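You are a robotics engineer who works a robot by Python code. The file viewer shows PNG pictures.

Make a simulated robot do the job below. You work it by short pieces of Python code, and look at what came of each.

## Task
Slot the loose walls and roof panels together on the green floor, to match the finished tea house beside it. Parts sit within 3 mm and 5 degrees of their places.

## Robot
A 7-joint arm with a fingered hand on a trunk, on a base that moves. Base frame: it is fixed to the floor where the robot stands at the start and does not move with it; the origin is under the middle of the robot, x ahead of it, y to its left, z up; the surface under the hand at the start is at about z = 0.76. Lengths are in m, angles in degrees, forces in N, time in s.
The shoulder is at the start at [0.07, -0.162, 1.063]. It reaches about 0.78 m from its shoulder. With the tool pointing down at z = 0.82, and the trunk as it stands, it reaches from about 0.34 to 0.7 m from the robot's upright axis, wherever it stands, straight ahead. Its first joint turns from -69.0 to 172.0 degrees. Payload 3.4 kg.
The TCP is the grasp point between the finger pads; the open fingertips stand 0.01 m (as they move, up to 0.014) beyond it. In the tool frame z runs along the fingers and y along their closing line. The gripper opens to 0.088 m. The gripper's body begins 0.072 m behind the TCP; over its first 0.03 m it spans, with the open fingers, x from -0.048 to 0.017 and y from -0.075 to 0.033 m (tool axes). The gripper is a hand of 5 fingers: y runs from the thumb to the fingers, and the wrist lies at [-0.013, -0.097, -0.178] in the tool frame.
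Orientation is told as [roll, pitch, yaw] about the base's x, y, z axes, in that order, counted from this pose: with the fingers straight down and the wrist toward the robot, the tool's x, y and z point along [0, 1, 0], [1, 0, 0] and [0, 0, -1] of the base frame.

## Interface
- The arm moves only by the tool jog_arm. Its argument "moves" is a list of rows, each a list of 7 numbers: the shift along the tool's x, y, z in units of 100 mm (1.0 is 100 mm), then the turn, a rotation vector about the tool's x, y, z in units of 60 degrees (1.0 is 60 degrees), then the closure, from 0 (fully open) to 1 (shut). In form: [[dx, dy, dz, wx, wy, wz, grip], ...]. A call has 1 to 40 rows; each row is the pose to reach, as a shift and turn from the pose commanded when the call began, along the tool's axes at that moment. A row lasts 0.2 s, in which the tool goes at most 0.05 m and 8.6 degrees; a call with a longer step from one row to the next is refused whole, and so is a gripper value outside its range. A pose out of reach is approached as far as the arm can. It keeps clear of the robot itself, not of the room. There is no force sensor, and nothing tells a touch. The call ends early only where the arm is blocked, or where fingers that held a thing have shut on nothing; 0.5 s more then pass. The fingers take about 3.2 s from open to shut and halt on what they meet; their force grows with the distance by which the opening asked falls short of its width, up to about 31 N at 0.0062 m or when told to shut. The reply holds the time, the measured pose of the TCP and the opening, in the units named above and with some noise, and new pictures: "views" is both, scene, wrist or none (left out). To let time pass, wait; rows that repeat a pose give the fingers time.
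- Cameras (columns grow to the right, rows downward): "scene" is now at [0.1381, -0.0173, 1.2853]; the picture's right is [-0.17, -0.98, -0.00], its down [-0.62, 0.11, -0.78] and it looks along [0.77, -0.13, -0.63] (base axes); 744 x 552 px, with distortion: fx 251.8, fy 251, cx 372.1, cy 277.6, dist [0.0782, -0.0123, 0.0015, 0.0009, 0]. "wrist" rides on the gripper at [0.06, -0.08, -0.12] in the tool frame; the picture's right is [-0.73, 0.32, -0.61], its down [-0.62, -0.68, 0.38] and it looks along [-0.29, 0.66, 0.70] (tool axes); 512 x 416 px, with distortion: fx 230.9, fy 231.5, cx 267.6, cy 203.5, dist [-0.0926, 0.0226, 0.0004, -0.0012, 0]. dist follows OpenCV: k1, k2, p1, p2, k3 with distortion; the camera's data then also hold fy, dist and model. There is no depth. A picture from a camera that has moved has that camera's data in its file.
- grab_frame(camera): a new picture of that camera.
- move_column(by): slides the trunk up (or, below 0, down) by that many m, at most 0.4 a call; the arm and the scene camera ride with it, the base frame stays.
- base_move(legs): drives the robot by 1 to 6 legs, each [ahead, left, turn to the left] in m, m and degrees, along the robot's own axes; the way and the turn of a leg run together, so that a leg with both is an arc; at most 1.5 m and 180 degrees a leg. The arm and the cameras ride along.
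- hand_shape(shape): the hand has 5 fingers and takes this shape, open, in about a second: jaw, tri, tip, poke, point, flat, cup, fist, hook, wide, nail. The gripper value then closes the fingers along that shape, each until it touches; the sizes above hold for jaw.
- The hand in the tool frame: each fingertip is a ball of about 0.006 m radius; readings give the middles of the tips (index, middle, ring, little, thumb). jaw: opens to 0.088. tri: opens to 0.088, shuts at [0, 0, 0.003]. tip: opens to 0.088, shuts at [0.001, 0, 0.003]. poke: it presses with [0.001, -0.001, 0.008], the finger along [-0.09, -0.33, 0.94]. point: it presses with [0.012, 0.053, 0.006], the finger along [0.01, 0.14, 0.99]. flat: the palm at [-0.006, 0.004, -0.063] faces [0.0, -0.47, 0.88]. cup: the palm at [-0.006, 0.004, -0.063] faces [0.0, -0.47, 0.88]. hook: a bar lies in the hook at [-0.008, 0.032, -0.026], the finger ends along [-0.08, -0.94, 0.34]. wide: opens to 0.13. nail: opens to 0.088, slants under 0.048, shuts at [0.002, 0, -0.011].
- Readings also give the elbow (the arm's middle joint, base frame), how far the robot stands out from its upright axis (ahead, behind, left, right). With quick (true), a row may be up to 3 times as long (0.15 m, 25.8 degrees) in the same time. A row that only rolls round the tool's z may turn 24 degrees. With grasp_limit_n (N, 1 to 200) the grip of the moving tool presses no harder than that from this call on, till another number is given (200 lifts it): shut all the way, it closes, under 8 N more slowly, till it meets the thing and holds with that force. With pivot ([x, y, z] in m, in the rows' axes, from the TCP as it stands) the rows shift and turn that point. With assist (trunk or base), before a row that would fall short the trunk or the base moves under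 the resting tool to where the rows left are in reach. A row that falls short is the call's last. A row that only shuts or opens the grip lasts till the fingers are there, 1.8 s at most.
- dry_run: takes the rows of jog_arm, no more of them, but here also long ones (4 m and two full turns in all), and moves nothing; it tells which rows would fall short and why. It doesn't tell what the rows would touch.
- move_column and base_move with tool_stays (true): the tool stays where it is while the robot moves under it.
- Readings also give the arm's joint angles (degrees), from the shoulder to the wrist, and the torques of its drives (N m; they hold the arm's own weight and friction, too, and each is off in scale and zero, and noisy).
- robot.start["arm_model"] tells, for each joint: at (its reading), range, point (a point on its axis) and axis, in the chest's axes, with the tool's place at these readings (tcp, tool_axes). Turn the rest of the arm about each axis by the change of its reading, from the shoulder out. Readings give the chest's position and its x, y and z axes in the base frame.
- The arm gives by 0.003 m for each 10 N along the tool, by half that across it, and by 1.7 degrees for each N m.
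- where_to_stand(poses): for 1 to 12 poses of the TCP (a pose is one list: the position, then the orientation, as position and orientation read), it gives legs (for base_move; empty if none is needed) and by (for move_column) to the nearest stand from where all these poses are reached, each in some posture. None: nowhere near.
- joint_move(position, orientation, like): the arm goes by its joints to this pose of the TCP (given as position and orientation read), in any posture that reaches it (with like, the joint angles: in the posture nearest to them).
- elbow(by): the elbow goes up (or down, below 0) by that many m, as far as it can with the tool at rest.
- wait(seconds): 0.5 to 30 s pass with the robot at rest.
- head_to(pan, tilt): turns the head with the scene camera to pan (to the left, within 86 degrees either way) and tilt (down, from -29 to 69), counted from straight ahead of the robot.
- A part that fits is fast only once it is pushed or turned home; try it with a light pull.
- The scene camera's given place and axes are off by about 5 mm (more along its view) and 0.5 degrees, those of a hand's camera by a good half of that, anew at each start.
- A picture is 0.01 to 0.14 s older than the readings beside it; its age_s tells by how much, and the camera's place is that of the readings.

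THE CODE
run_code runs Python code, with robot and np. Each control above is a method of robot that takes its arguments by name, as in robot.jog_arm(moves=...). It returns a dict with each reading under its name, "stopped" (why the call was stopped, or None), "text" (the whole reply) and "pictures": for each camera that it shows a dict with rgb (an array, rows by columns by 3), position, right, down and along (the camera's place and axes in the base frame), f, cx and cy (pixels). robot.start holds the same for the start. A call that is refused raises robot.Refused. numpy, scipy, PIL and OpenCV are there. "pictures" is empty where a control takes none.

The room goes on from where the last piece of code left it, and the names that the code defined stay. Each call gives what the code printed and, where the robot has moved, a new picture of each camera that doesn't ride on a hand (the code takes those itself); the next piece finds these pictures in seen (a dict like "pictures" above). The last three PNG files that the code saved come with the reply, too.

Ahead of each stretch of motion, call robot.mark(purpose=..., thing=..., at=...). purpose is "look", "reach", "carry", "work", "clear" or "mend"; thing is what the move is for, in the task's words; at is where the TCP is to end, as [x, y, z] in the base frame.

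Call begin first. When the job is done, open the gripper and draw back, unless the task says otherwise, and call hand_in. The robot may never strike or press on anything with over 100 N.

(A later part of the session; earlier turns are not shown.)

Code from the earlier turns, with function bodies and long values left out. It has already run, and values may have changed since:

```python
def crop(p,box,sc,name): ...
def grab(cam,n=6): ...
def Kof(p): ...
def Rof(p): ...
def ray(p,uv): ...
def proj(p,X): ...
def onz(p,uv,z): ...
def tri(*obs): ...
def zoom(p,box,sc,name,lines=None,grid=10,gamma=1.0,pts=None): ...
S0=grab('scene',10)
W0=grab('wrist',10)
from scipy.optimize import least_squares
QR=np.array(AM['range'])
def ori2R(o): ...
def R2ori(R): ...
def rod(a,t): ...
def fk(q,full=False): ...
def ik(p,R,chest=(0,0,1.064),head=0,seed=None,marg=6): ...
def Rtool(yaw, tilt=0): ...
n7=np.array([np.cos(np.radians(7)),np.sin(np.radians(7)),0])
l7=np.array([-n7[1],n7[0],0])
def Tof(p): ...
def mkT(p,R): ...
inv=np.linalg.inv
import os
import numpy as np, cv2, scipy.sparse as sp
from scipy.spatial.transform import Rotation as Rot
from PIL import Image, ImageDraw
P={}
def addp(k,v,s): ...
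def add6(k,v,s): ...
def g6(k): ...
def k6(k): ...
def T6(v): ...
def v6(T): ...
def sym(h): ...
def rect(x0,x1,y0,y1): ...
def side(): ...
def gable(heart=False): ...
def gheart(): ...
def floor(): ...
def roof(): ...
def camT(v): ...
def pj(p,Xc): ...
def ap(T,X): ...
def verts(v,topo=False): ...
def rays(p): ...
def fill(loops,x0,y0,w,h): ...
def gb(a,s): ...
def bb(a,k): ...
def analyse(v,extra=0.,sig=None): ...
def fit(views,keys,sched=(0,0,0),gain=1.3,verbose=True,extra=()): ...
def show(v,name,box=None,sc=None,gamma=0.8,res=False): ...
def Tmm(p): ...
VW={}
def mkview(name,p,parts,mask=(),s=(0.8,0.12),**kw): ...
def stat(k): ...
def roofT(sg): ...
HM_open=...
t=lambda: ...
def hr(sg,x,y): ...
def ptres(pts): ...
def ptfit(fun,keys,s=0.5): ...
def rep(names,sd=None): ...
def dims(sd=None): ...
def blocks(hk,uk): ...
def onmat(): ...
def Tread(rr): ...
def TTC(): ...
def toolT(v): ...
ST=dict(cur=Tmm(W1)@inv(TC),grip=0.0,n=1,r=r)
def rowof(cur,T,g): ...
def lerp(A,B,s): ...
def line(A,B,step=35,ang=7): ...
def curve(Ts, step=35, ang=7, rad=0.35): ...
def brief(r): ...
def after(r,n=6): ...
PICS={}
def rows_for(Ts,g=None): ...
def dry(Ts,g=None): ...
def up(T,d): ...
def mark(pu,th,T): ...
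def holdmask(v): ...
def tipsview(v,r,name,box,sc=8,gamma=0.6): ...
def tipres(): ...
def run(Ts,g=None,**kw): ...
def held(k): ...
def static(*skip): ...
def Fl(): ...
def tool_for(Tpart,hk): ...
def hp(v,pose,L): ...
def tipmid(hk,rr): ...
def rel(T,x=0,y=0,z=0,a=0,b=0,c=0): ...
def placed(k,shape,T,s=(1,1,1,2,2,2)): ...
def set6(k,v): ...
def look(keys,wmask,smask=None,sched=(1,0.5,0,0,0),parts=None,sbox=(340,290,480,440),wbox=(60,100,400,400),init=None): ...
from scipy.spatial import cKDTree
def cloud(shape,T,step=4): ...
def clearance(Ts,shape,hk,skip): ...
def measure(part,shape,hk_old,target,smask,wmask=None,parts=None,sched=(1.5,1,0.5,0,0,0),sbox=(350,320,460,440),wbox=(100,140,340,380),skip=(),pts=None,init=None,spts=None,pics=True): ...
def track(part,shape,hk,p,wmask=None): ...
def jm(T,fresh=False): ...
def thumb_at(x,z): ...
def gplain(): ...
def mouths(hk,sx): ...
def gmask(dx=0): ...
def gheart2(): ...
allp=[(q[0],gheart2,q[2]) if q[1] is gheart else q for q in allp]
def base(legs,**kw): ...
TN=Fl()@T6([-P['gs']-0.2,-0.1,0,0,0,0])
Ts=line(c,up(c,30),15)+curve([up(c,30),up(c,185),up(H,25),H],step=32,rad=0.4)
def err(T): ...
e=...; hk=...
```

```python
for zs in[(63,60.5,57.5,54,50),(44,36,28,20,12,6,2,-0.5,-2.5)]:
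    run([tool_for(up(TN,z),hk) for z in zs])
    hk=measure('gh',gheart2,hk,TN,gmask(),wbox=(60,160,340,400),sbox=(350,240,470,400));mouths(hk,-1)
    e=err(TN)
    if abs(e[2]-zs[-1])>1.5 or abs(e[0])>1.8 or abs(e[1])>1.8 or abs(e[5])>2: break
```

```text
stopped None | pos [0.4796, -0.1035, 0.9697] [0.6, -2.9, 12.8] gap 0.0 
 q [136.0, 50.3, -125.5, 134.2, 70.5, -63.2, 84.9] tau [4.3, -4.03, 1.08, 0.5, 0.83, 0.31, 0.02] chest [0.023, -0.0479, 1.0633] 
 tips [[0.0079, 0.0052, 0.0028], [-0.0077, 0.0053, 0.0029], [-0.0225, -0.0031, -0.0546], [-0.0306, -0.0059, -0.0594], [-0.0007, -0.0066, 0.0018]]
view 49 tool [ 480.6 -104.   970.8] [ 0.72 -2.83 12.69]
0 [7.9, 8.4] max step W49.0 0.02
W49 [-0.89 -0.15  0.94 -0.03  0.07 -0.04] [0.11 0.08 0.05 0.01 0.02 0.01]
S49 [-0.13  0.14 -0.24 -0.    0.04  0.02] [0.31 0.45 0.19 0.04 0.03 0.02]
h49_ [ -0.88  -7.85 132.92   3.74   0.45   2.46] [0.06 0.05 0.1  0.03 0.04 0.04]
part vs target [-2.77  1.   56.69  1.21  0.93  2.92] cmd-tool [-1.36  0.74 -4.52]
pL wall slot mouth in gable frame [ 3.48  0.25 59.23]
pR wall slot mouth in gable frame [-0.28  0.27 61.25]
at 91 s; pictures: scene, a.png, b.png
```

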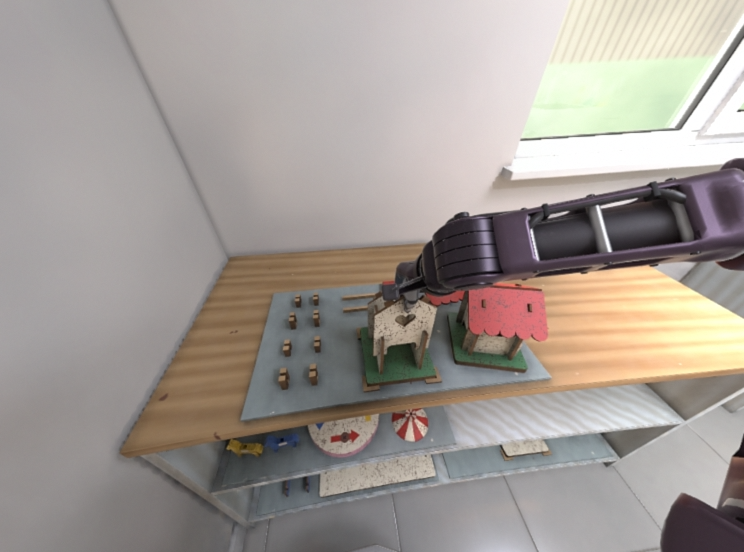

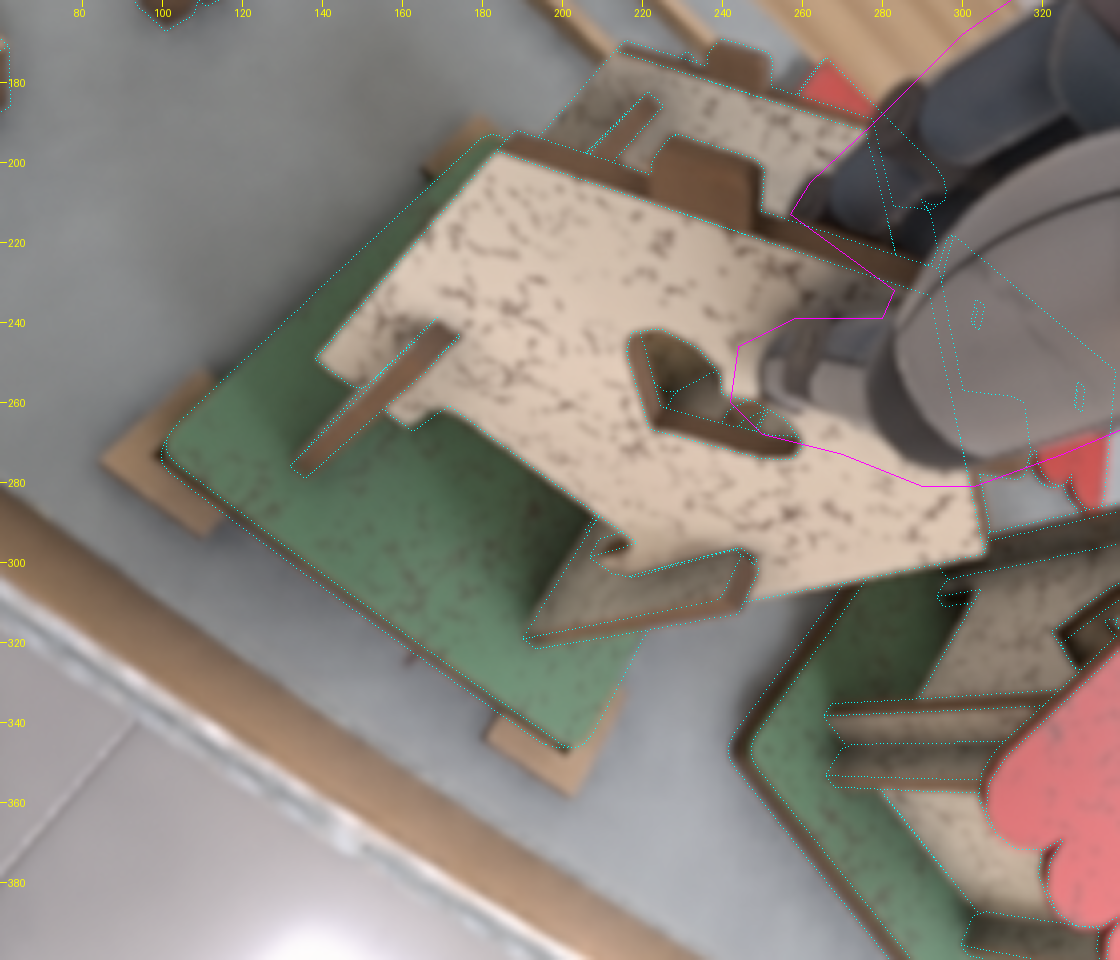

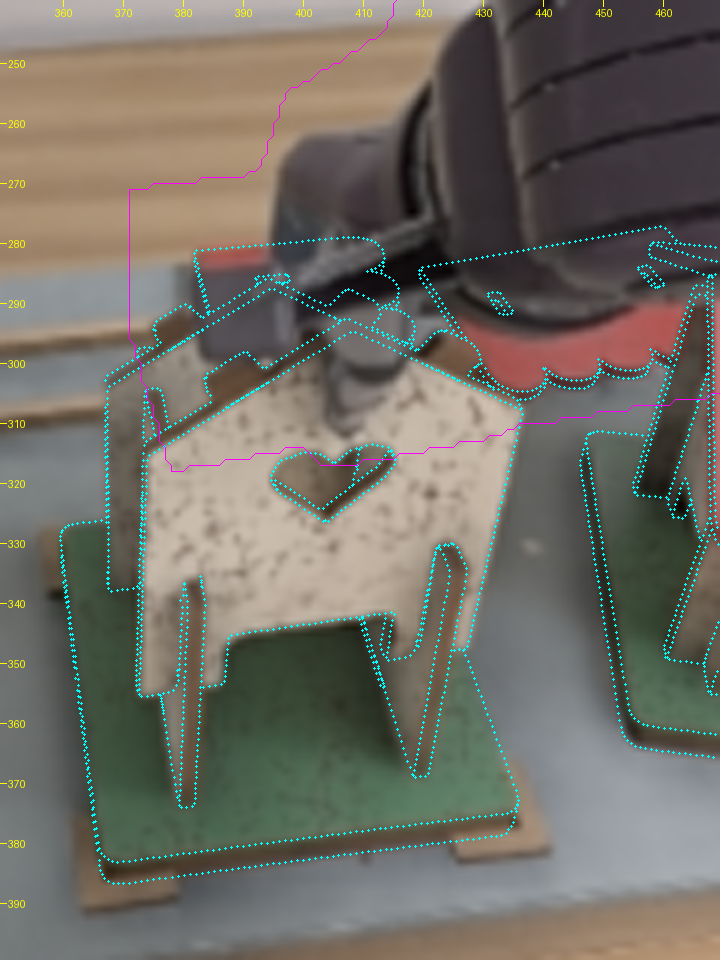

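```python
mark('mend','heart gable wall',tool_for(up(TN,60),hk))
run([up(ST['cur'],7),tool_for(up(TN,67),hk)])
track('gh',gheart2,hk,ST['W'])
hk=measure('gh',gheart2,'hT',TN,gmask(),wbox=(60,160,340,400),sbox=(350,240,470,400),pics=False);mouths(hk,-1)
```

```text
stopped None | pos [0.4808, -0.1008, 0.9733] [-0.6, -3.3, 10.2] gap 0.0 
 q [136.5, 48.2, -124.8, 134.3, 70.8, -65.9, 88.2] tau [9.12, -2.6, 4.56, -2.46, -0.65, 0.05, 0.04] chest [0.0247, -0.0471, 1.062] 
 tips [[0.0079, 0.0052, 0.0028], [-0.0077, 0.0053, 0.0029], [-0.0225, -0.0031, -0.0546], [-0.0306, -0.0059, -0.0594], [-0.0007, -0.0066, 0.0018]]
view 50 tool [ 480.9 -101.2  974.9] [-0.54 -3.19 10.17]
[ -1.34  -7.79 134.13   3.69   0.14   1.55] 10.7
0 [7.2, 8.4] max step S50.1 0.03
W50 [-0.38 -0.15  1.63  0.06 -0.17  0.02] [0.11 0.08 0.05 0.02 0.02 0.01]
S50 [ 1.05 -0.55  0.01 -0.07 -0.09  0.04] [0.3  0.41 0.18 0.04 0.03 0.01]
h50_ [ -1.29  -7.82 134.06   3.69   0.16   1.52] [0.06 0.05 0.1  0.03 0.04 0.04]
part vs target [-0.54  1.03 59.23 -0.15  0.55  1.37] cmd-tool [-1.83 -0.3   2.1 ]
pL wall slot mouth in gable frame [ 0.55 -1.03 57.63]
pR wall slot mouth in gable frame [-0.9  -1.1  57.69]
at 92 s; pictures: scene
```

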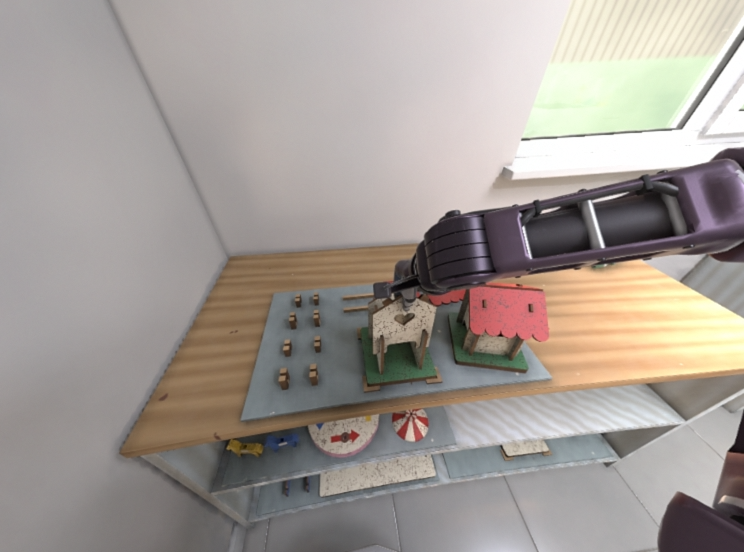

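```python
mark('work','heart gable wall',tool_for(TN,hk))
TN=Fl()@T6([-P['gs']-0.2,0.1,0,0,0,0.35])
for zs in[(57,54.5,52),(46,38,30,22,14,7,2,-0.5,-2.5)]:
    run([tool_for(up(TN,z),hk) for z in zs])
    hk=measure('gh',gheart2,hk,TN,gmask(),wbox=(60,160,340,400),sbox=(350,240,470,400));mouths(hk,-1)
    e=err(TN)
    if abs(e[2]-zs[-1])>1.5 or abs(e[0])>1.8 or abs(e[1])>1.8 or abs(e[5])>2: break
```

```text
stopped None | pos [0.4798, -0.1026, 0.9663] [-0.5, -3.8, 9.0] gap 0.0 
 q [135.5, 47.9, -125.1, 135.5, 68.6, -67.0, 91.4] tau [8.56, -3.46, 4.65, -2.17, -0.6, 0.07, 0.18] chest [0.0247, -0.0472, 1.0621] 
 tips [[0.0079, 0.0052, 0.0028], [-0.0077, 0.0053, 0.0029], [-0.0225, -0.0031, -0.0546], [-0.0306, -0.0059, -0.0594], [-0.0005, -0.0053, 0.002]]
view 51 tool [ 479.1 -102.5  967.8] [-0.45 -3.64  8.89]
0 [7.1, 8.4] max step W51.0 0.01
W51 [-0.03 -0.64  1.38  0.05 -0.07 -0.04] [0.11 0.08 0.05 0.02 0.02 0.01]
S51 [ 0.42 -0.3   0.02 -0.05 -0.    0.04] [0.33 0.44 0.19 0.04 0.03 0.02]
h51_ [ -0.71  -6.32 134.24   3.06   0.36   1.28] [0.07 0.06 0.11 0.03 0.04 0.05]
part vs target [ 0.37  0.23 52.81  0.02 -0.56 -0.01] cmd-tool [-0.88 -0.21  1.21]
pL wall slot mouth in gable frame [ 0.07 -0.23 63.92]
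pR wall slot mouth in gable frame [ 0.17 -0.32 64.24]
stopped None | pos [0.4813, -0.1029, 0.9135] [-0.3, -3.3, 9.1] gap 0.0002 
 q [127.3, 47.4, -128.7, 136.9, 56.4, -65.8, 98.2] tau [7.37, -1.94, 2.77, -1.08, -0.2, -0.26, 0.02] chest [0.0238, -0.0465, 1.0636] 
 tips [[0.0059, 0.0066, 0.0029], [-0.0077, 0.0053, 0.0029], [-0.0225, -0.0031, -0.0546], [-0.0306, -0.0059, -0.0594], [-0.0005, -0.0053, 0.002]]
view 52 tool [ 481.8 -102.1  914. ] [-0.33 -3.28  9.06]
0 [6.9, 10.2] max step h52_.2 0.07
W52 [ 0.37  0.14  0.75 -0.05 -0.14  0.01] [0.08 0.07 0.04 0.01 0.02 0.01]
S52 [ 0.37 -0.21  0.12 -0.05  0.    0.04] [0.54 0.54 0.21 0.05 0.04 0.02]
h52_ [ -0.86  -7.03 133.58   3.38   0.37   1.96] [0.12 0.08 0.14 0.05 0.07 0.07]
part vs target [ 0.17 -0.14 -0.33  0.23  0.22 -0.59] cmd-tool [-1.62 -0.   -0.34]
pL wall slot mouth in gable frame [ -1.23   0.58 116.9 ]
pR wall slot mouth in gable frame [ -0.29   0.5  117.54]
at 95 s; pictures: scene, a.png, b.png
```

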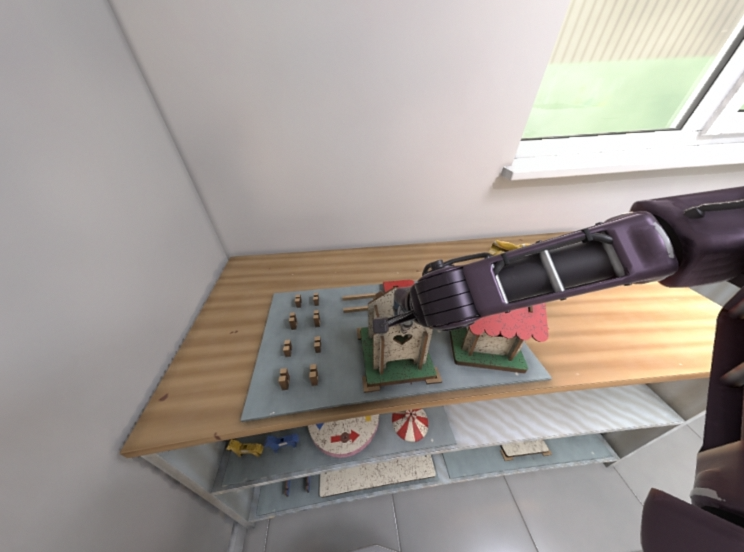

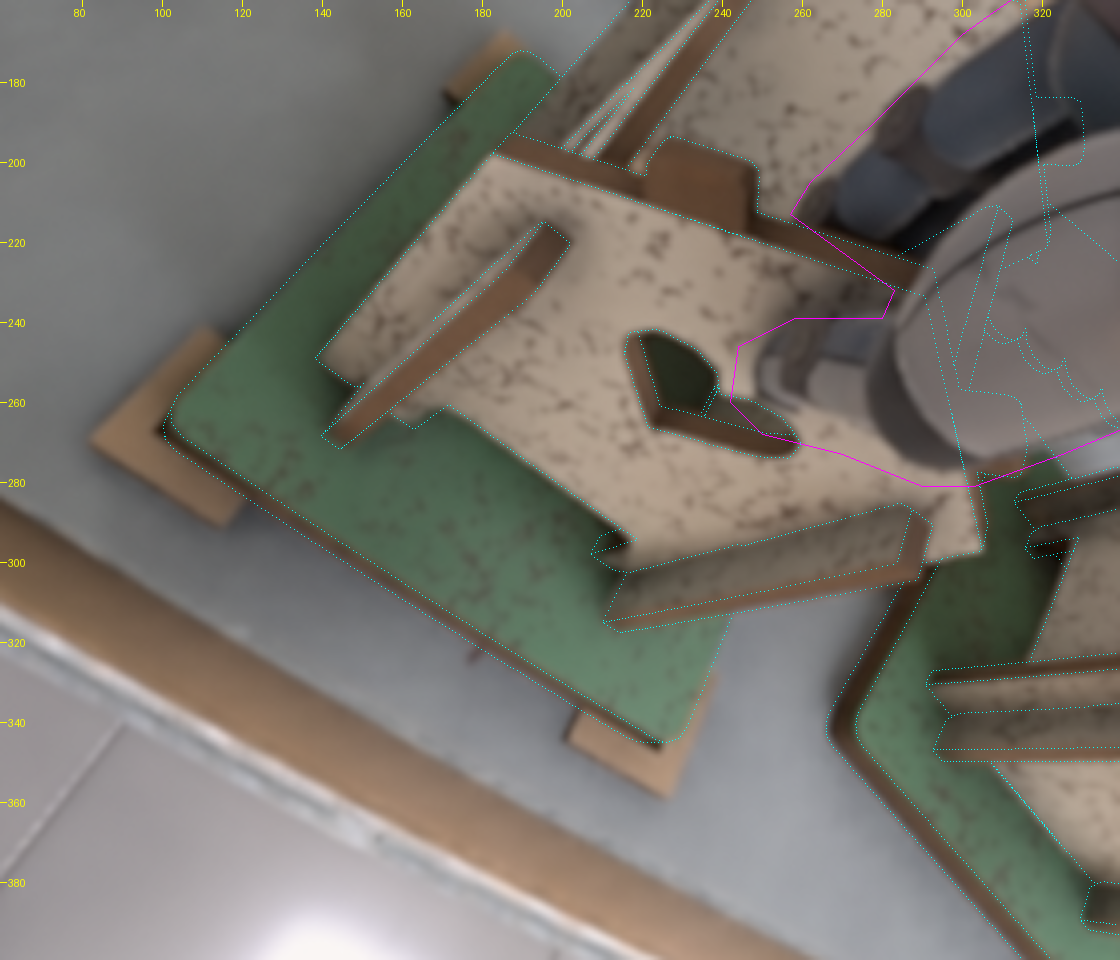

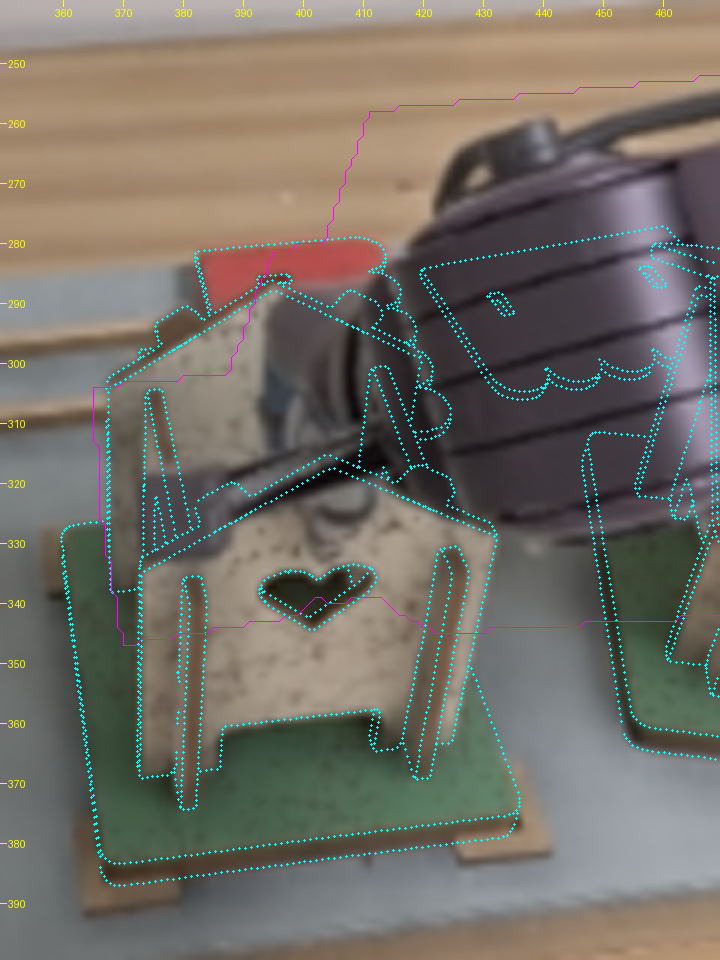

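```python
allp=[q for q in allp if q[0]!='gh']+[placed('pN',gheart2,TN,(1,1,1,1,1.5,1))]
c=ST['cur']
mark('clear','heart gable wall',up(c,80))
run([up(c,1.5),up(c,1.5),up(c,20),up(c,48),up(c,80)],[1,0.6,0.55,0.45,0.3])
look(['pN','pF','pL','pR'],HM_open,gmask(),init=[0,-0.5,1])
```

```text
stopped None | pos [0.4803, -0.1024, 0.992] [-0.4, -3.3, 9.0] gap 0.0595 
 q [139.3, 47.8, -124.1, 133.0, 75.1, -66.9, 86.8] tau [8.49, -2.59, 4.12, -2.12, -0.55, 0.05, 0.07] chest [0.0249, -0.0473, 1.0634] 
 tips [[0.0075, 0.0357, 0.0025], [-0.0064, 0.0362, 0.0031], [-0.0212, -0.0063, -0.0472], [-0.0304, -0.0067, -0.0517], [0.0002, -0.0369, 0.0014]]
view 53 tool [ 480.7 -101.7  992.3] [-0.33 -3.11  8.99]
0 [7.0, 8.5] max step pF.1 0.29
W53 [ 0.29  0.16  0.62  0.01 -0.07  0.06] [0.15 0.1  0.07 0.02 0.02 0.01]
S53 [ 0.13  0.21 -0.57 -0.01  0.01  0.02] [0.36 0.38 0.17 0.04 0.03 0.02]
pN [-42.71   0.15  -0.24   0.32   0.22   0.18] [0.1  0.17 0.25 0.1  0.06 0.08]
pF [43.06 -0.49 -0.27 -0.01  0.09 -0.17] [0.44 0.33 0.45 0.18 0.2  0.17]
pL [-0.08 43.32 -0.09  0.37 -0.53 90.26] [0.58 0.18 0.28 0.29 0.1  0.1 ]
pR [ -0.14 -42.93  -0.01   0.69   0.07  89.93] [0.41 0.37 0.29 0.3  0.2  0.23]
tool [ 481.1  -101.96  991.89] [-0.24 -3.09  8.99] cmd-tool [-0.45 -0.08  1.14]
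at 97 s; pictures: scene, a.png, b.png
```

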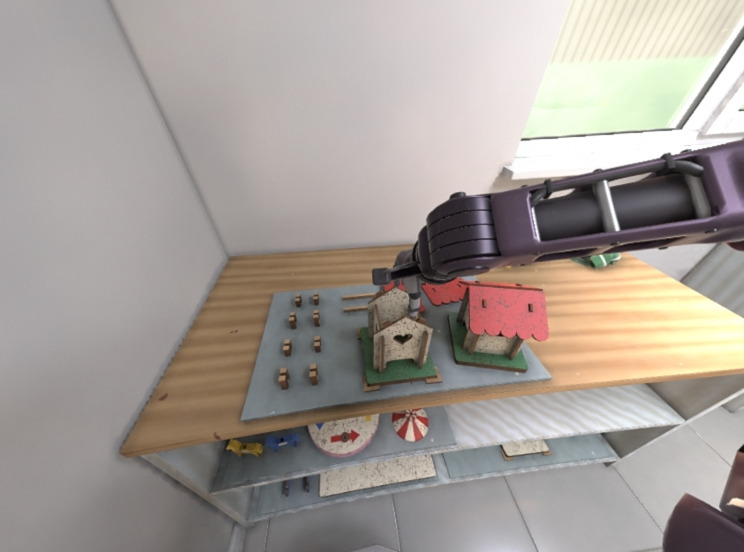

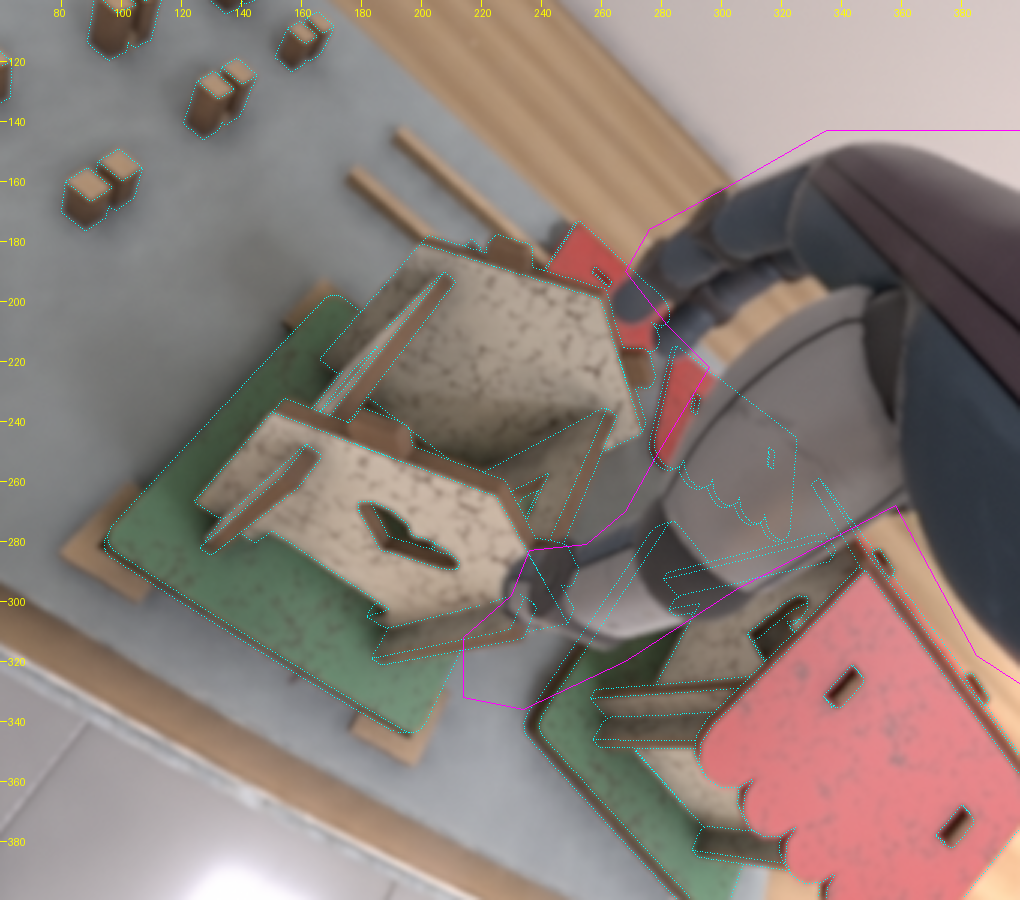

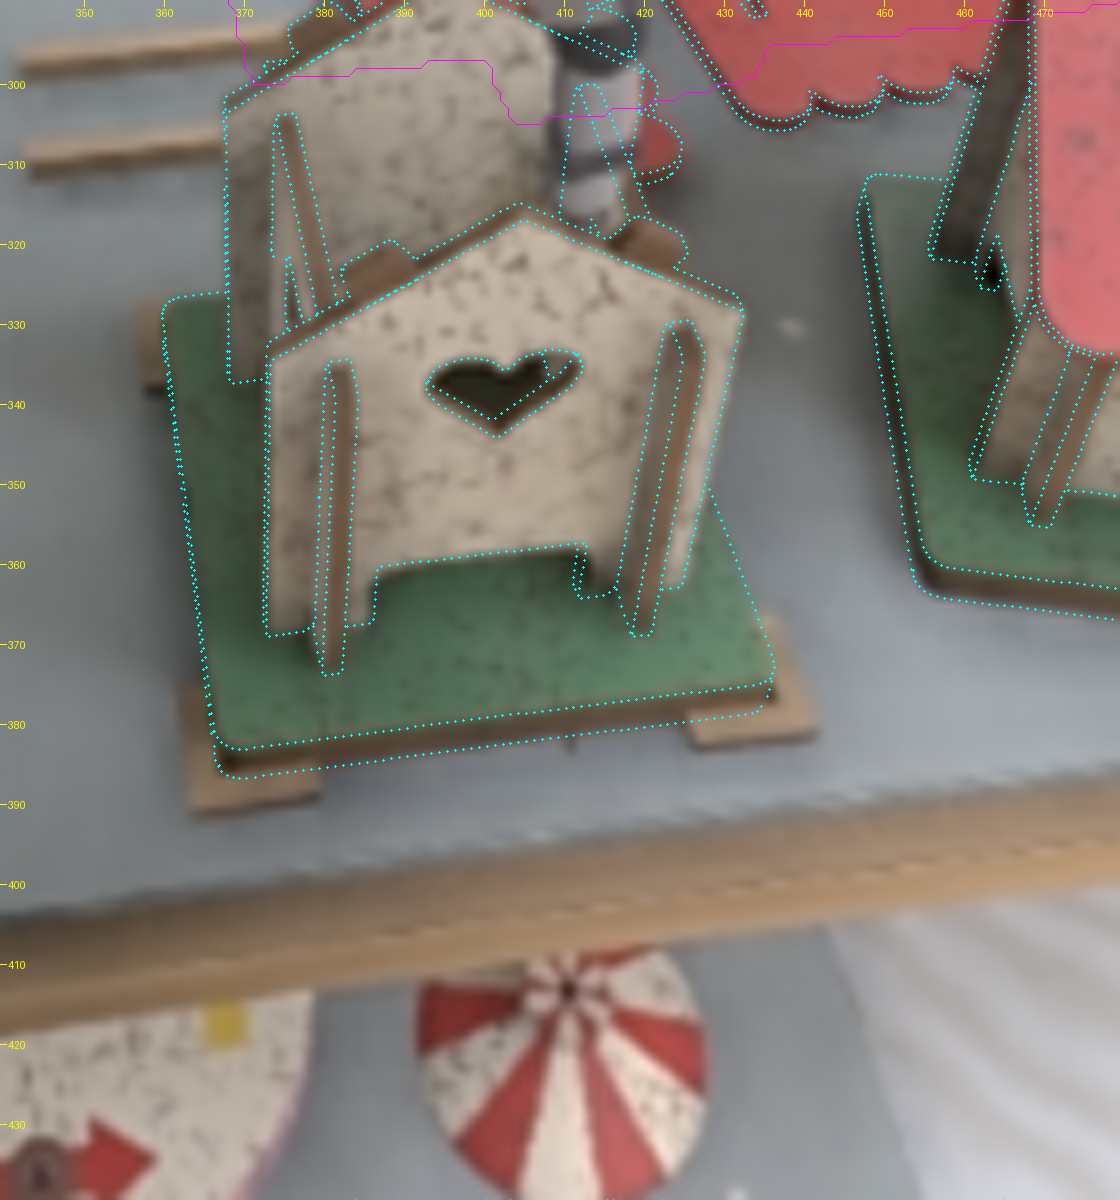

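```python
set6('pL',[-0.25,42.8,0,0,0,89.9]);set6('pR',[0,-42.95,0,0,0.1,90]);set6('pF',[42.3,0.1,0,0.1,0.1,0.2])
RL=Fl()@roofT(1);RR=Fl()@roofT(-1)
def grip_in_roof(kind,u=0,n=2.75,tipz=-1.5):
    # tool pose in the roof frame
    R=np.array([[-1,0,0],[0,1,0],[0,0,-1.]]).T if kind=='ridge' else np.array([[1,0,0],[0,-1,0],[0,0,-1.]]).T
    return mkT([u,P['Wr']/2,n+tipz],R)
GA=grip_in_roof('ridge');GB=grip_in_roof('eave',14,6)
PS={'A':T6(g6('rA'))@GA,'Aup':up(T6(g6('rA'))@GA,190),'L':RL@GA,'Lup':up(RL@GA,60),'B':T6(g6('rB'))@GB,'Bup':up(T6(g6('rB'))@GB,200),'R':RR@GB,'Rup':up(RR@GB,60)}
HT=cKDTree(np.concatenate([cloud(q[1],q[2](None)) for q in static('rA','rB')]))
def armclear(q,chest,head):
    p,R,Pp,A=fk(q,True);Rz=rod([0,0,1],np.radians(head));W=(Pp@Rz.T+chest)*1000
    return round(float(HT.query(np.linspace(W[3],W[5],25))[0].min()-33)),np.round(W[3])
seeds={'A':[85,-6,-120,40,97,-68,114],'Aup':[100,0,-120,50,100,-70,114],'L':[96,30,-113,90,105,-68,-43],'Lup':[96,30,-113,90,105,-68,-43],'B':[83,30,-110,50,80,-50,30],'Bup':[100,30,-110,50,90,-60,30],'R':[82,60,-90,90,150,-70,-90],'Rup':[82,60,-90,90,150,-70,-90]}
def ikm(T,chest,head,seed):
    Rz=rod([0,0,1],np.radians(head));pl=Rz.T@(T[:3,3]/1000-chest);Rl=Rz.T@T[:3,:3]
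    def f(q):
        a,b=fk(q);m=np.minimum(q-QR[:,0],QR[:,1]-q);m[3]=min(q[3]-15,144-q[3])
        return np.r_[(a-pl)*3000,Rot.from_matrix(b@Rl.T).as_rotvec()*900,np.maximum(0,18-m)*0.1,(q-seed)*0.003]
    r=least_squares(f,np.array(seed,float),max_nfev=40);q=r.x;m=np.minimum(q-QR[:,0],QR[:,1]-q);m[3]=min(q[3]-15,144-q[3])
    return q,(m.min() if np.linalg.norm(r.fun[:6])<2 else -99)
print(list(PS))
for hd in(15,25,35):
  for lat in(-0.15,-0.09,-0.03):
    for h in(1.06,1.14,1.2):
        b=n7*0.095+l7*lat;ch=np.array([b[0],b[1],h]);row=[]
        for k,T in PS.items():
            q,m=ikm(T,ch,hd,seeds[k]);row.append((int(m),armclear(q,ch,hd)[0]))
        print(hd,lat,h,row)
```

```text
['A', 'Aup', 'L', 'Lup', 'B', 'Bup', 'R', 'Rup']
15 -0.15 1.06 [(-3, 52), (-14, 198), (17, 155), (17, 212), (38, 10), (18, 161), (17, 29), (17, 87)]
15 -0.15 1.14 [(-1, 52), (-8, 208), (17, 155), (17, 212), (45, 18), (27, 183), (17, 29), (17, 89)]
15 -0.15 1.2 [(-99, 37), (-5, 210), (17, 155), (17, 212), (48, 18), (34, 188), (17, 29), (17, 89)]
15 -0.09 1.06 [(-1, 55), (-11, 201), (17, 155), (16, 212), (40, 7), (19, 156), (17, 29), (17, 86)]
15 -0.09 1.14 [(1, 58), (-6, 209), (17, 155), (17, 212), (40, 18), (30, 180), (17, 29), (17, 89)]
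15 -0.09 1.2 [(4, 54), (-3, 210), (17, 155), (17, 212), (43, 18), (34, 187), (17, 29), (17, 89)]
15 -0.03 1.06 [(0, 54), (-10, 201), (16, 155), (13, 212), (40, 4), (19, 154), (14, 29), (9, 88)]
15 -0.03 1.14 [(4, 58), (-5, 209), (17, 155), (17, 212), (38, 17), (31, 177), (16, 29), (14, 89)]
15 -0.03 1.2 [(7, 58), (-2, 210), (17, 155), (17, 212), (40, 18), (35, 186), (16, 29), (16, 89)]
25 -0.15 1.06 [(-2, 63), (-13, 204), (17, 155), (15, 212), (39, 13), (17, 159), (8, 29), (14, 88)]
25 -0.15 1.14 [(0, 66), (-8, 210), (17, 155), (17, 212), (44, 18), (23, 177), (17, 29), (-37, 89)]
25 -0.15 1.2 [(3, 64), (-4, 210), (17, 155), (17, 212), (48, 18), (32, 187), (17, 29), (17, 89)]
25 -0.09 1.06 [(-1, 63), (-12, 204), (16, 155), (12, 212), (39, 9), (17, 152), (13, 29), (17, 85)]
25 -0.09 1.14 [(2, 67), (-7, 210), (17, 155), (17, 212), (40, 18), (25, 174), (-2, 29), (10, 89)]
25 -0.09 1.2 [(6, 67), (-4, 210), (17, 155), (17, 212), (47, 18), (35, 186), (-24, 29), (-2, 89)]
25 -0.03 1.06 [(-1, 59), (-13, 202), (11, 155), (7, 212), (39, 5), (16, 148), (11, 29), (9, 87)]
25 -0.03 1.14 [(4, 66), (-8, 209), (16, 155), (12, 212), (34, 18), (27, 171), (3, 29), (13, 89)]
25 -0.03 1.2 [(8, 67), (-4, 210), (17, 155), (16, 212), (42, 18), (35, 185), (15, 29), (3, 89)]
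35 -0.15 1.06 [(-3, 69), (-15, 206), (15, 155), (11, 212), (39, 15), (5, 124), (17, 29), (16, 86)]
35 -0.15 1.14 [(1, 73), (-10, 210), (17, 155), (16, 212), (39, 18), (19, 167), (9, 29), (17, 89)]
35 -0.15 1.2 [(5, 73), (-6, 210), (17, 155), (17, 212), (53, 18), (30, 186), (-20, 29), (9, 89)]
35 -0.09 1.06 [(-3, 66), (-16, 204), (9, 154), (5, 211), (38, 10), (12, 136), (17, 29), (16, 85)]
35 -0.09 1.14 [(2, 72), (-11, 210), (14, 155), (11, 212), (34, 18), (21, 165), (13, 29), (17, 89)]
35 -0.09 1.2 [(7, 74), (-7, 210), (17, 155), (14, 212), (53, 18), (34, 184), (-4, 29), (13, 89)]
35 -0.03 1.06 [(-4, 60), (-19, 199), (0, 151), (-4, 203), (38, 7), (11, 135), (8, 29), (5, 87)]
35 -0.03 1.14 [(3, 69), (-14, 207), (8, 155), (2, 211), (29, 18), (23, 164), (11, 29), (9, 89)]
35 -0.03 1.2 [(9, 73), (-9, 210), (15, 155), (8, 212), (17, 18), (36, 183), (3, 29), (11, 89)]
at 97 s; pictures: none, as the robot has not moved
```

```python
PICS[0]=(W0,S0,robot.start)
def scene_in_tool(n):
    W,S_,rr=PICS[n];T=toolT(VW['W%d'%n]);return inv(T)@Tmm(S_)@T6(g6('scene'))
def tri_tool(obs):
    A=np.zeros((3,3));b=np.zeros(3)
    for n,u in obs.items():
        C=scene_in_tool(n);S_=PICS[n][1];d=C[:3,:3]@(Rof(S_).T@ray(S_,u)[0]);M=np.eye(3)-np.outer(d,d);A+=M;b+=M@C[:3,3]
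    return np.linalg.solve(A,b)
CB=tri_tool({0:(347,228),4:(471,320),16:(539,314),34:(386,215),45:(386,225),14:(217,291),13:(478,280)});print(CB)
HAND=[(CB,17)]+[(CB*(1-s)+np.array([10,-72,-142])*s,8) for s in(0.35,0.6,0.85)]+[((-13,-97,-178),37),((-13,-70,-142),33),((-13,-48,-112),27),((-2,-28,-88),22),((-26,-28,-88),22),((0,-8,-78),20),((-28,-8,-78),20),((4,-42,-68),17),((3,-45,-50),13)]
HAND=[(np.array(a,float),b) for a,b in HAND]
ims=[]
for n,box in((13,(340,180,520,360)),(34,(360,90,540,270)),(14,(190,190,370,370))):
    S_=PICS[n][1];zoom(S_,box,3,'t.png',gamma=0.6,grid=0);im=Image.open('t.png').copy();d=ImageDraw.Draw(im)
    X=ap(inv(scene_in_tool(n)),np.array([h[0] for h in HAND]))
    for a,x,h in zip(pj(S_,X),X,HAND):
        c_=(a-box[:2]+.5)*3;rr=h[1]*252/x[2]*3;d.ellipse([c_[0]-rr,c_[1]-rr,c_[0]+rr,c_[1]+rr],outline=(255,255,0))
    ims.append(np.array(im))
os.remove('t.png');Image.fromarray(np.concatenate(ims,1)).save('a.png')
def handclear(T,tree=None):
    d=(tree or HT).query(ap(T,np.array([h[0] for h in HAND])))[0]-[h[1] for h in HAND];return d
for u in(0,14,28,42):
    print(u,np.round(handclear(T6(g6('rB'))@grip_in_roof('eave',u,6))),np.round(handclear(RR@grip_in_roof('eave',u,6))))
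print(np.round(handclear(PS['A'])),np.round(handclear(PS['L'])))
```

```text
[  65.1265  -89.617  -132.3801]
0 [ 1.  6. 13. 20. 17.  7. 25. 51. 59. 73. 82. 53. 56.] [48. 52. 49. 45. 25. 15. 10. 26. 23. 48. 46. 18. 24.]
14 [14. 11. 11. 17. 14.  4. 21. 46. 55. 69. 78. 49. 52.] [56. 60. 56. 53. 25. 17. 15. 31. 24. 51. 46. 21. 23.]
28 [27. 21. 15. 15. 10. -0. 15. 43. 49. 68. 73. 48. 48.] [64. 68. 64. 59. 27. 22. 23. 36. 28. 55. 48. 26. 25.]
42 [40. 33. 24. 19.  6. -3. 12. 43. 45. 67. 69. 48. 46.] [72. 76. 72. 67. 32. 30. 30. 43. 32. 54. 51. 31. 28.]
[169. 160. 147. 134.  85.  81.  83.  96.  72. 100.  72. 108. 103.] [125. 134. 135. 137. 151. 112.  84.  66.  59.  60.  51.  56.  48.]
at 97 s; pictures: a.png
```

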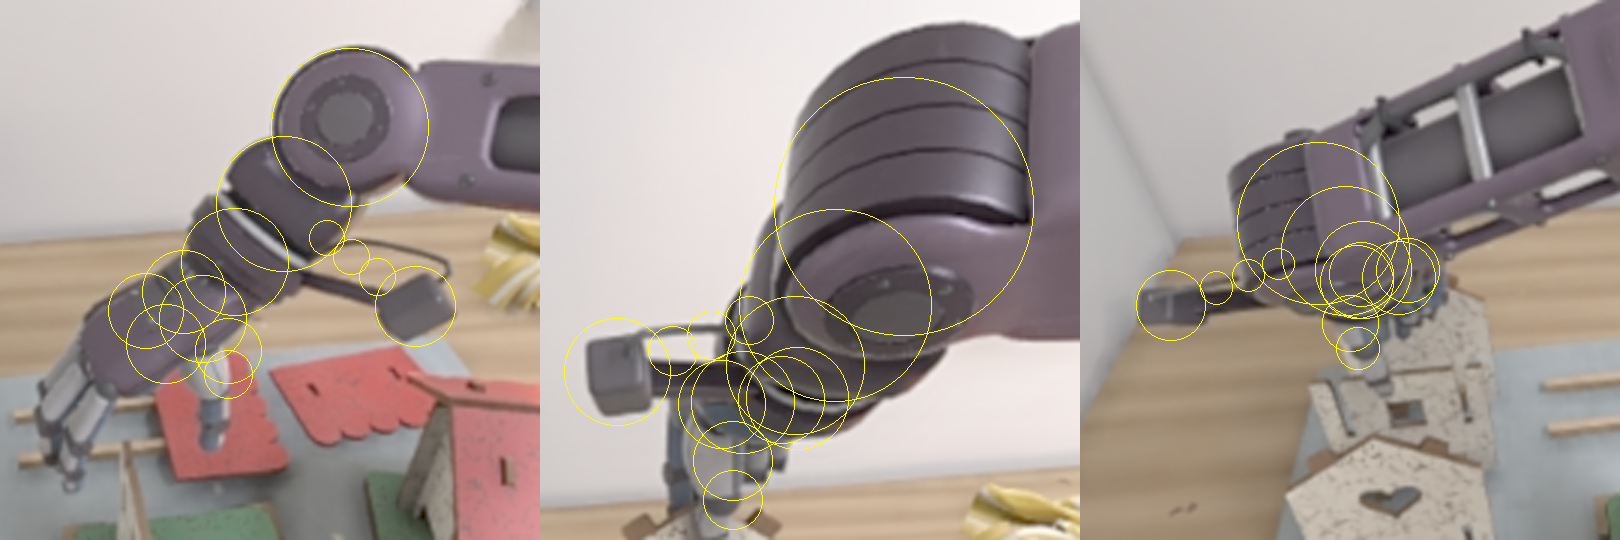

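```python
mark('reach','roof panel on the sticks',PS['A'])
base([[0.08,0.014,5]])
r=robot.move_column(by=0.145,tool_stays=True);brief(r)
r=robot.hand_shape(shape='wide');ST['grip']=0;after(r);ST['cmd']=ST['cur'].copy()
WT={0:np.array(r['fingertips'])*1000}
zoom(ST['W'],(0,0,512,416),2,'a.png',grid=20)
```

```text
[0.101, -0.0138, 15.0]
stopped None | pos [0.5612, -0.0311, 0.9919] [-0.4, -3.2, 13.9] gap 0.0598 
 q [139.3, 47.8, -124.1, 132.8, 75.2, -66.8, 86.6] tau [8.17, -3.22, 4.56, -2.26, -0.45, 0.06, 0.08] chest [0.1018, -0.0172, 1.0629] 
 tips [[0.0072, 0.037, 0.0027], [-0.0064, 0.0362, 0.0031], [-0.0212, -0.0063, -0.0472], [-0.0304, -0.0067, -0.0517], [0.0002, -0.0369, 0.0014]]
view 54 tool [562.3 -30.7 992.2] [-0.33 -3.09 13.93]
stopped None | pos [0.5607, -0.03, 0.9898] [-0.4, -3.2, 13.9] gap 0.0598 
 q [115.8, 45.2, -132.2, 136.4, 41.4, -66.5, 106.7] tau [10.53, -0.93, 4.17, -0.08, -0.36, -0.07, 0.04] chest [0.1001, -0.0179, 1.2061] 
 tips [[0.0072, 0.037, 0.0027], [-0.0064, 0.0362, 0.0031], [-0.0212, -0.0063, -0.0472], [-0.0304, -0.0067, -0.0517], [0.0002, -0.0369, 0.0014]]
stopped None | pos [0.5614, -0.0318, 0.9911] [-0.4, -3.2, 13.9] gap 0.1284 
 q [115.9, 45.2, -132.1, 136.5, 41.5, -66.5, 106.6] tau [10.49, -1.37, 4.5, -0.24, -0.52, -0.16, 0.13] chest [0.1001, -0.0179, 1.206] 
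 tips [[0.0049, 0.0695, -0.0123], [-0.0087, 0.0692, -0.0084], [-0.0228, 0.0631, -0.0096], [-0.039, 0.0553, -0.022], [-0.0007, -0.0704, -0.011]]
view 55 tool [560.1 -31.1 992.8] [-0.44 -3.11 13.87]
at 102 s; pictures: scene, a.png
```

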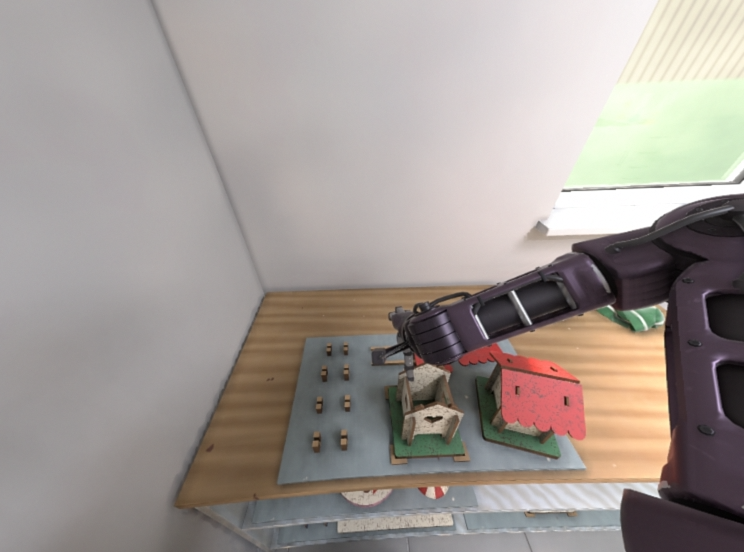

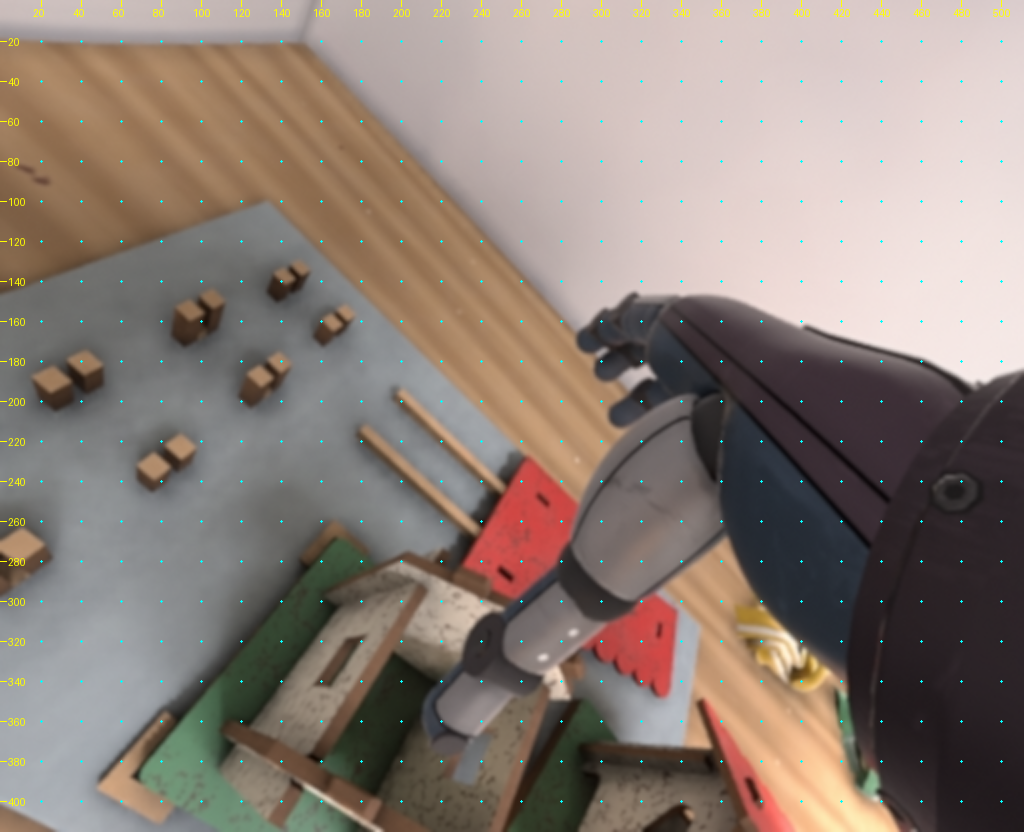

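```python
HM_wide=[(285,168),(292,153),(315,142),(512,143),(512,416),(420,416),(420,340),(385,318),(358,273),(318,308),(285,335),(243,368),(228,380),(210,372),(207,350),(226,330),(232,308),(255,300),(275,283),(284,245),(303,216),(295,190)]
HM_115=[(276,178),(284,160),(315,144),(512,143),(512,416),(420,416),(420,340),(385,318),(358,272),(315,305),(282,330),(243,358),(228,368),(210,362),(208,336),(226,318),(232,298),(255,292),(273,278),(282,245),(300,218),(287,198)]
look([],HM_wide,init=[0,0,0])
GA=grip_in_roof('ridge',-1.9,2.75,0);PA=T6(g6('rA')*[1,1,1,0,0,1])@GA;print(PA[:3,3],R2ori(PA[:3,:3]))
c=ST['cur']
Ts=curve([c,mkT([705,-85,975],Rtool(-20)),mkT([714,-125,880],Rtool(-60)),up(PA,32)],step=30,ang=7.5,rad=0.45)
TIPSPH=[(np.array(x,float),8) for x in((0,-66,-8),(5,66,-8),(-23,62,-8),(-39,55,-22))]
HAND=HAND[:13]+TIPSPH
print([int(handclear(T).min()) for T in Ts]);dry(Ts+[PA])
```

```text
0 [8.0] max step W55.1 0.03
W55 [-0.23 -0.2   2.54  0.19  0.01  0.03] [0.07 0.07 0.05 0.01 0.01 0.01]
tool [562.33 -30.73 991.23] [-0.37 -3.25 13.96] cmd-tool [-2.2  -0.36  1.57]
[ 711.7209 -135.9027  779.5022] [  0.      0.    -82.822]
[67, 55, 52, 57, 65, 73, 79, 82, 83, 88, 81, 74, 74, 73]
every row is in reach
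fingertips at the last pose, as now bent (base frame): [[0.724, -0.206, 0.792], [0.71, -0.207, 0.789], [0.695, -0.203, 0.79], [0.678, -0.198, 0.803], [0.7, -0.068, 0.791]]
at 102 s; pictures: scene, a.png
```

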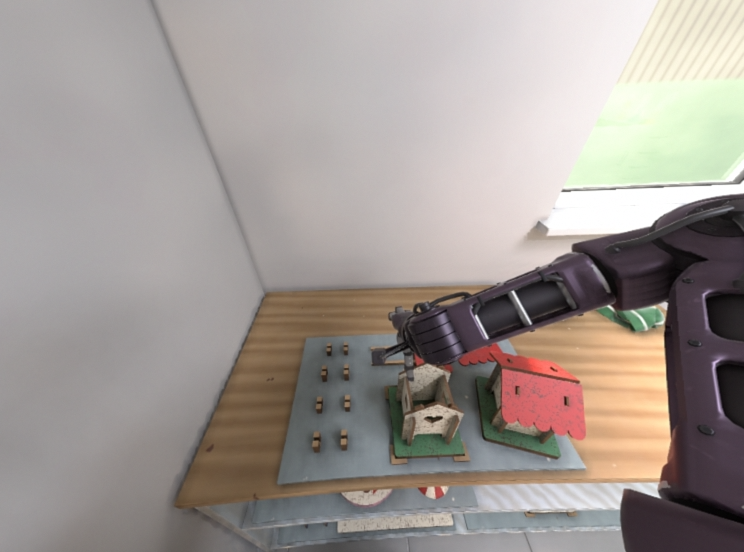

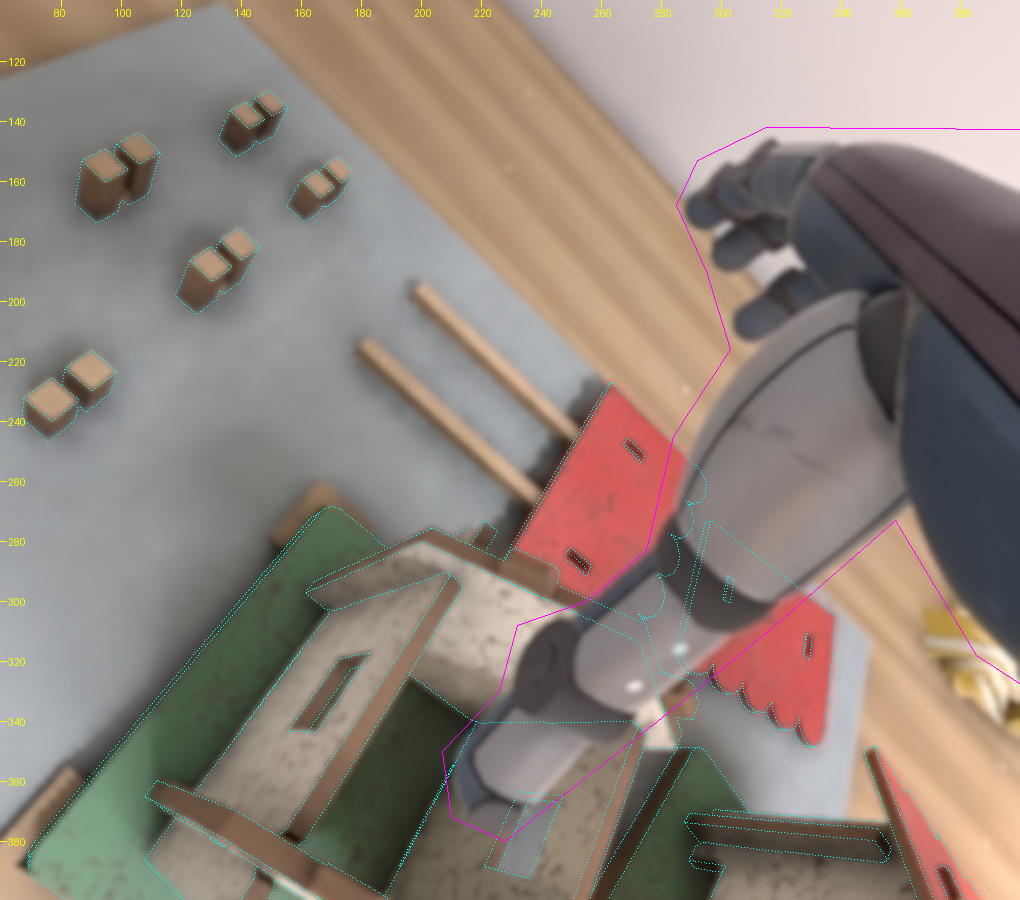

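```python
run(Ts,0.13);WT[0.13]=np.array(ST['r']['fingertips'])*1000;print(ST['r']['elbow'])
look(['rA'],HM_115,init=[0,0,2],wbox=(60,60,420,416))
```

```text
stopped None | pos [0.7088, -0.1368, 0.8122] [0.0, -0.1, -82.9] gap 0.1153 
 q [79.8, 21.7, -125.1, 53.7, 77.5, -79.4, 139.4] tau [14.13, 0.79, 2.28, -1.31, -0.41, -0.31, 0.1] chest [0.1013, -0.0161, 1.2072] 
 tips [[0.0044, 0.0622, -0.0053], [-0.0083, 0.0611, -0.0034], [-0.0244, 0.0633, -0.008], [-0.0371, 0.059, -0.0249], [0.0002, -0.0633, -0.0072]]
view 56 tool [ 709.5 -136.1  811.9] [  0.02  -0.01 -82.82]
[0.5106, -0.1683, 1.1404]
0 [5.9] max step W56.2 0.07
W56 [-4.41 -3.77  2.17 -0.02  0.22 -0.27] [0.17 0.22 0.09 0.05 0.04 0.01]
rA [702.89 -87.76 777.2   -0.06  -0.29 187.35] [0.13 0.08 0.18 0.11 0.1  0.05]
tool [ 714.16 -138.3   809.59] [ -0.32  -0.05 -82.72] cmd-tool [-5.22  1.47  3.34]
at 106 s; pictures: scene, a.png
```

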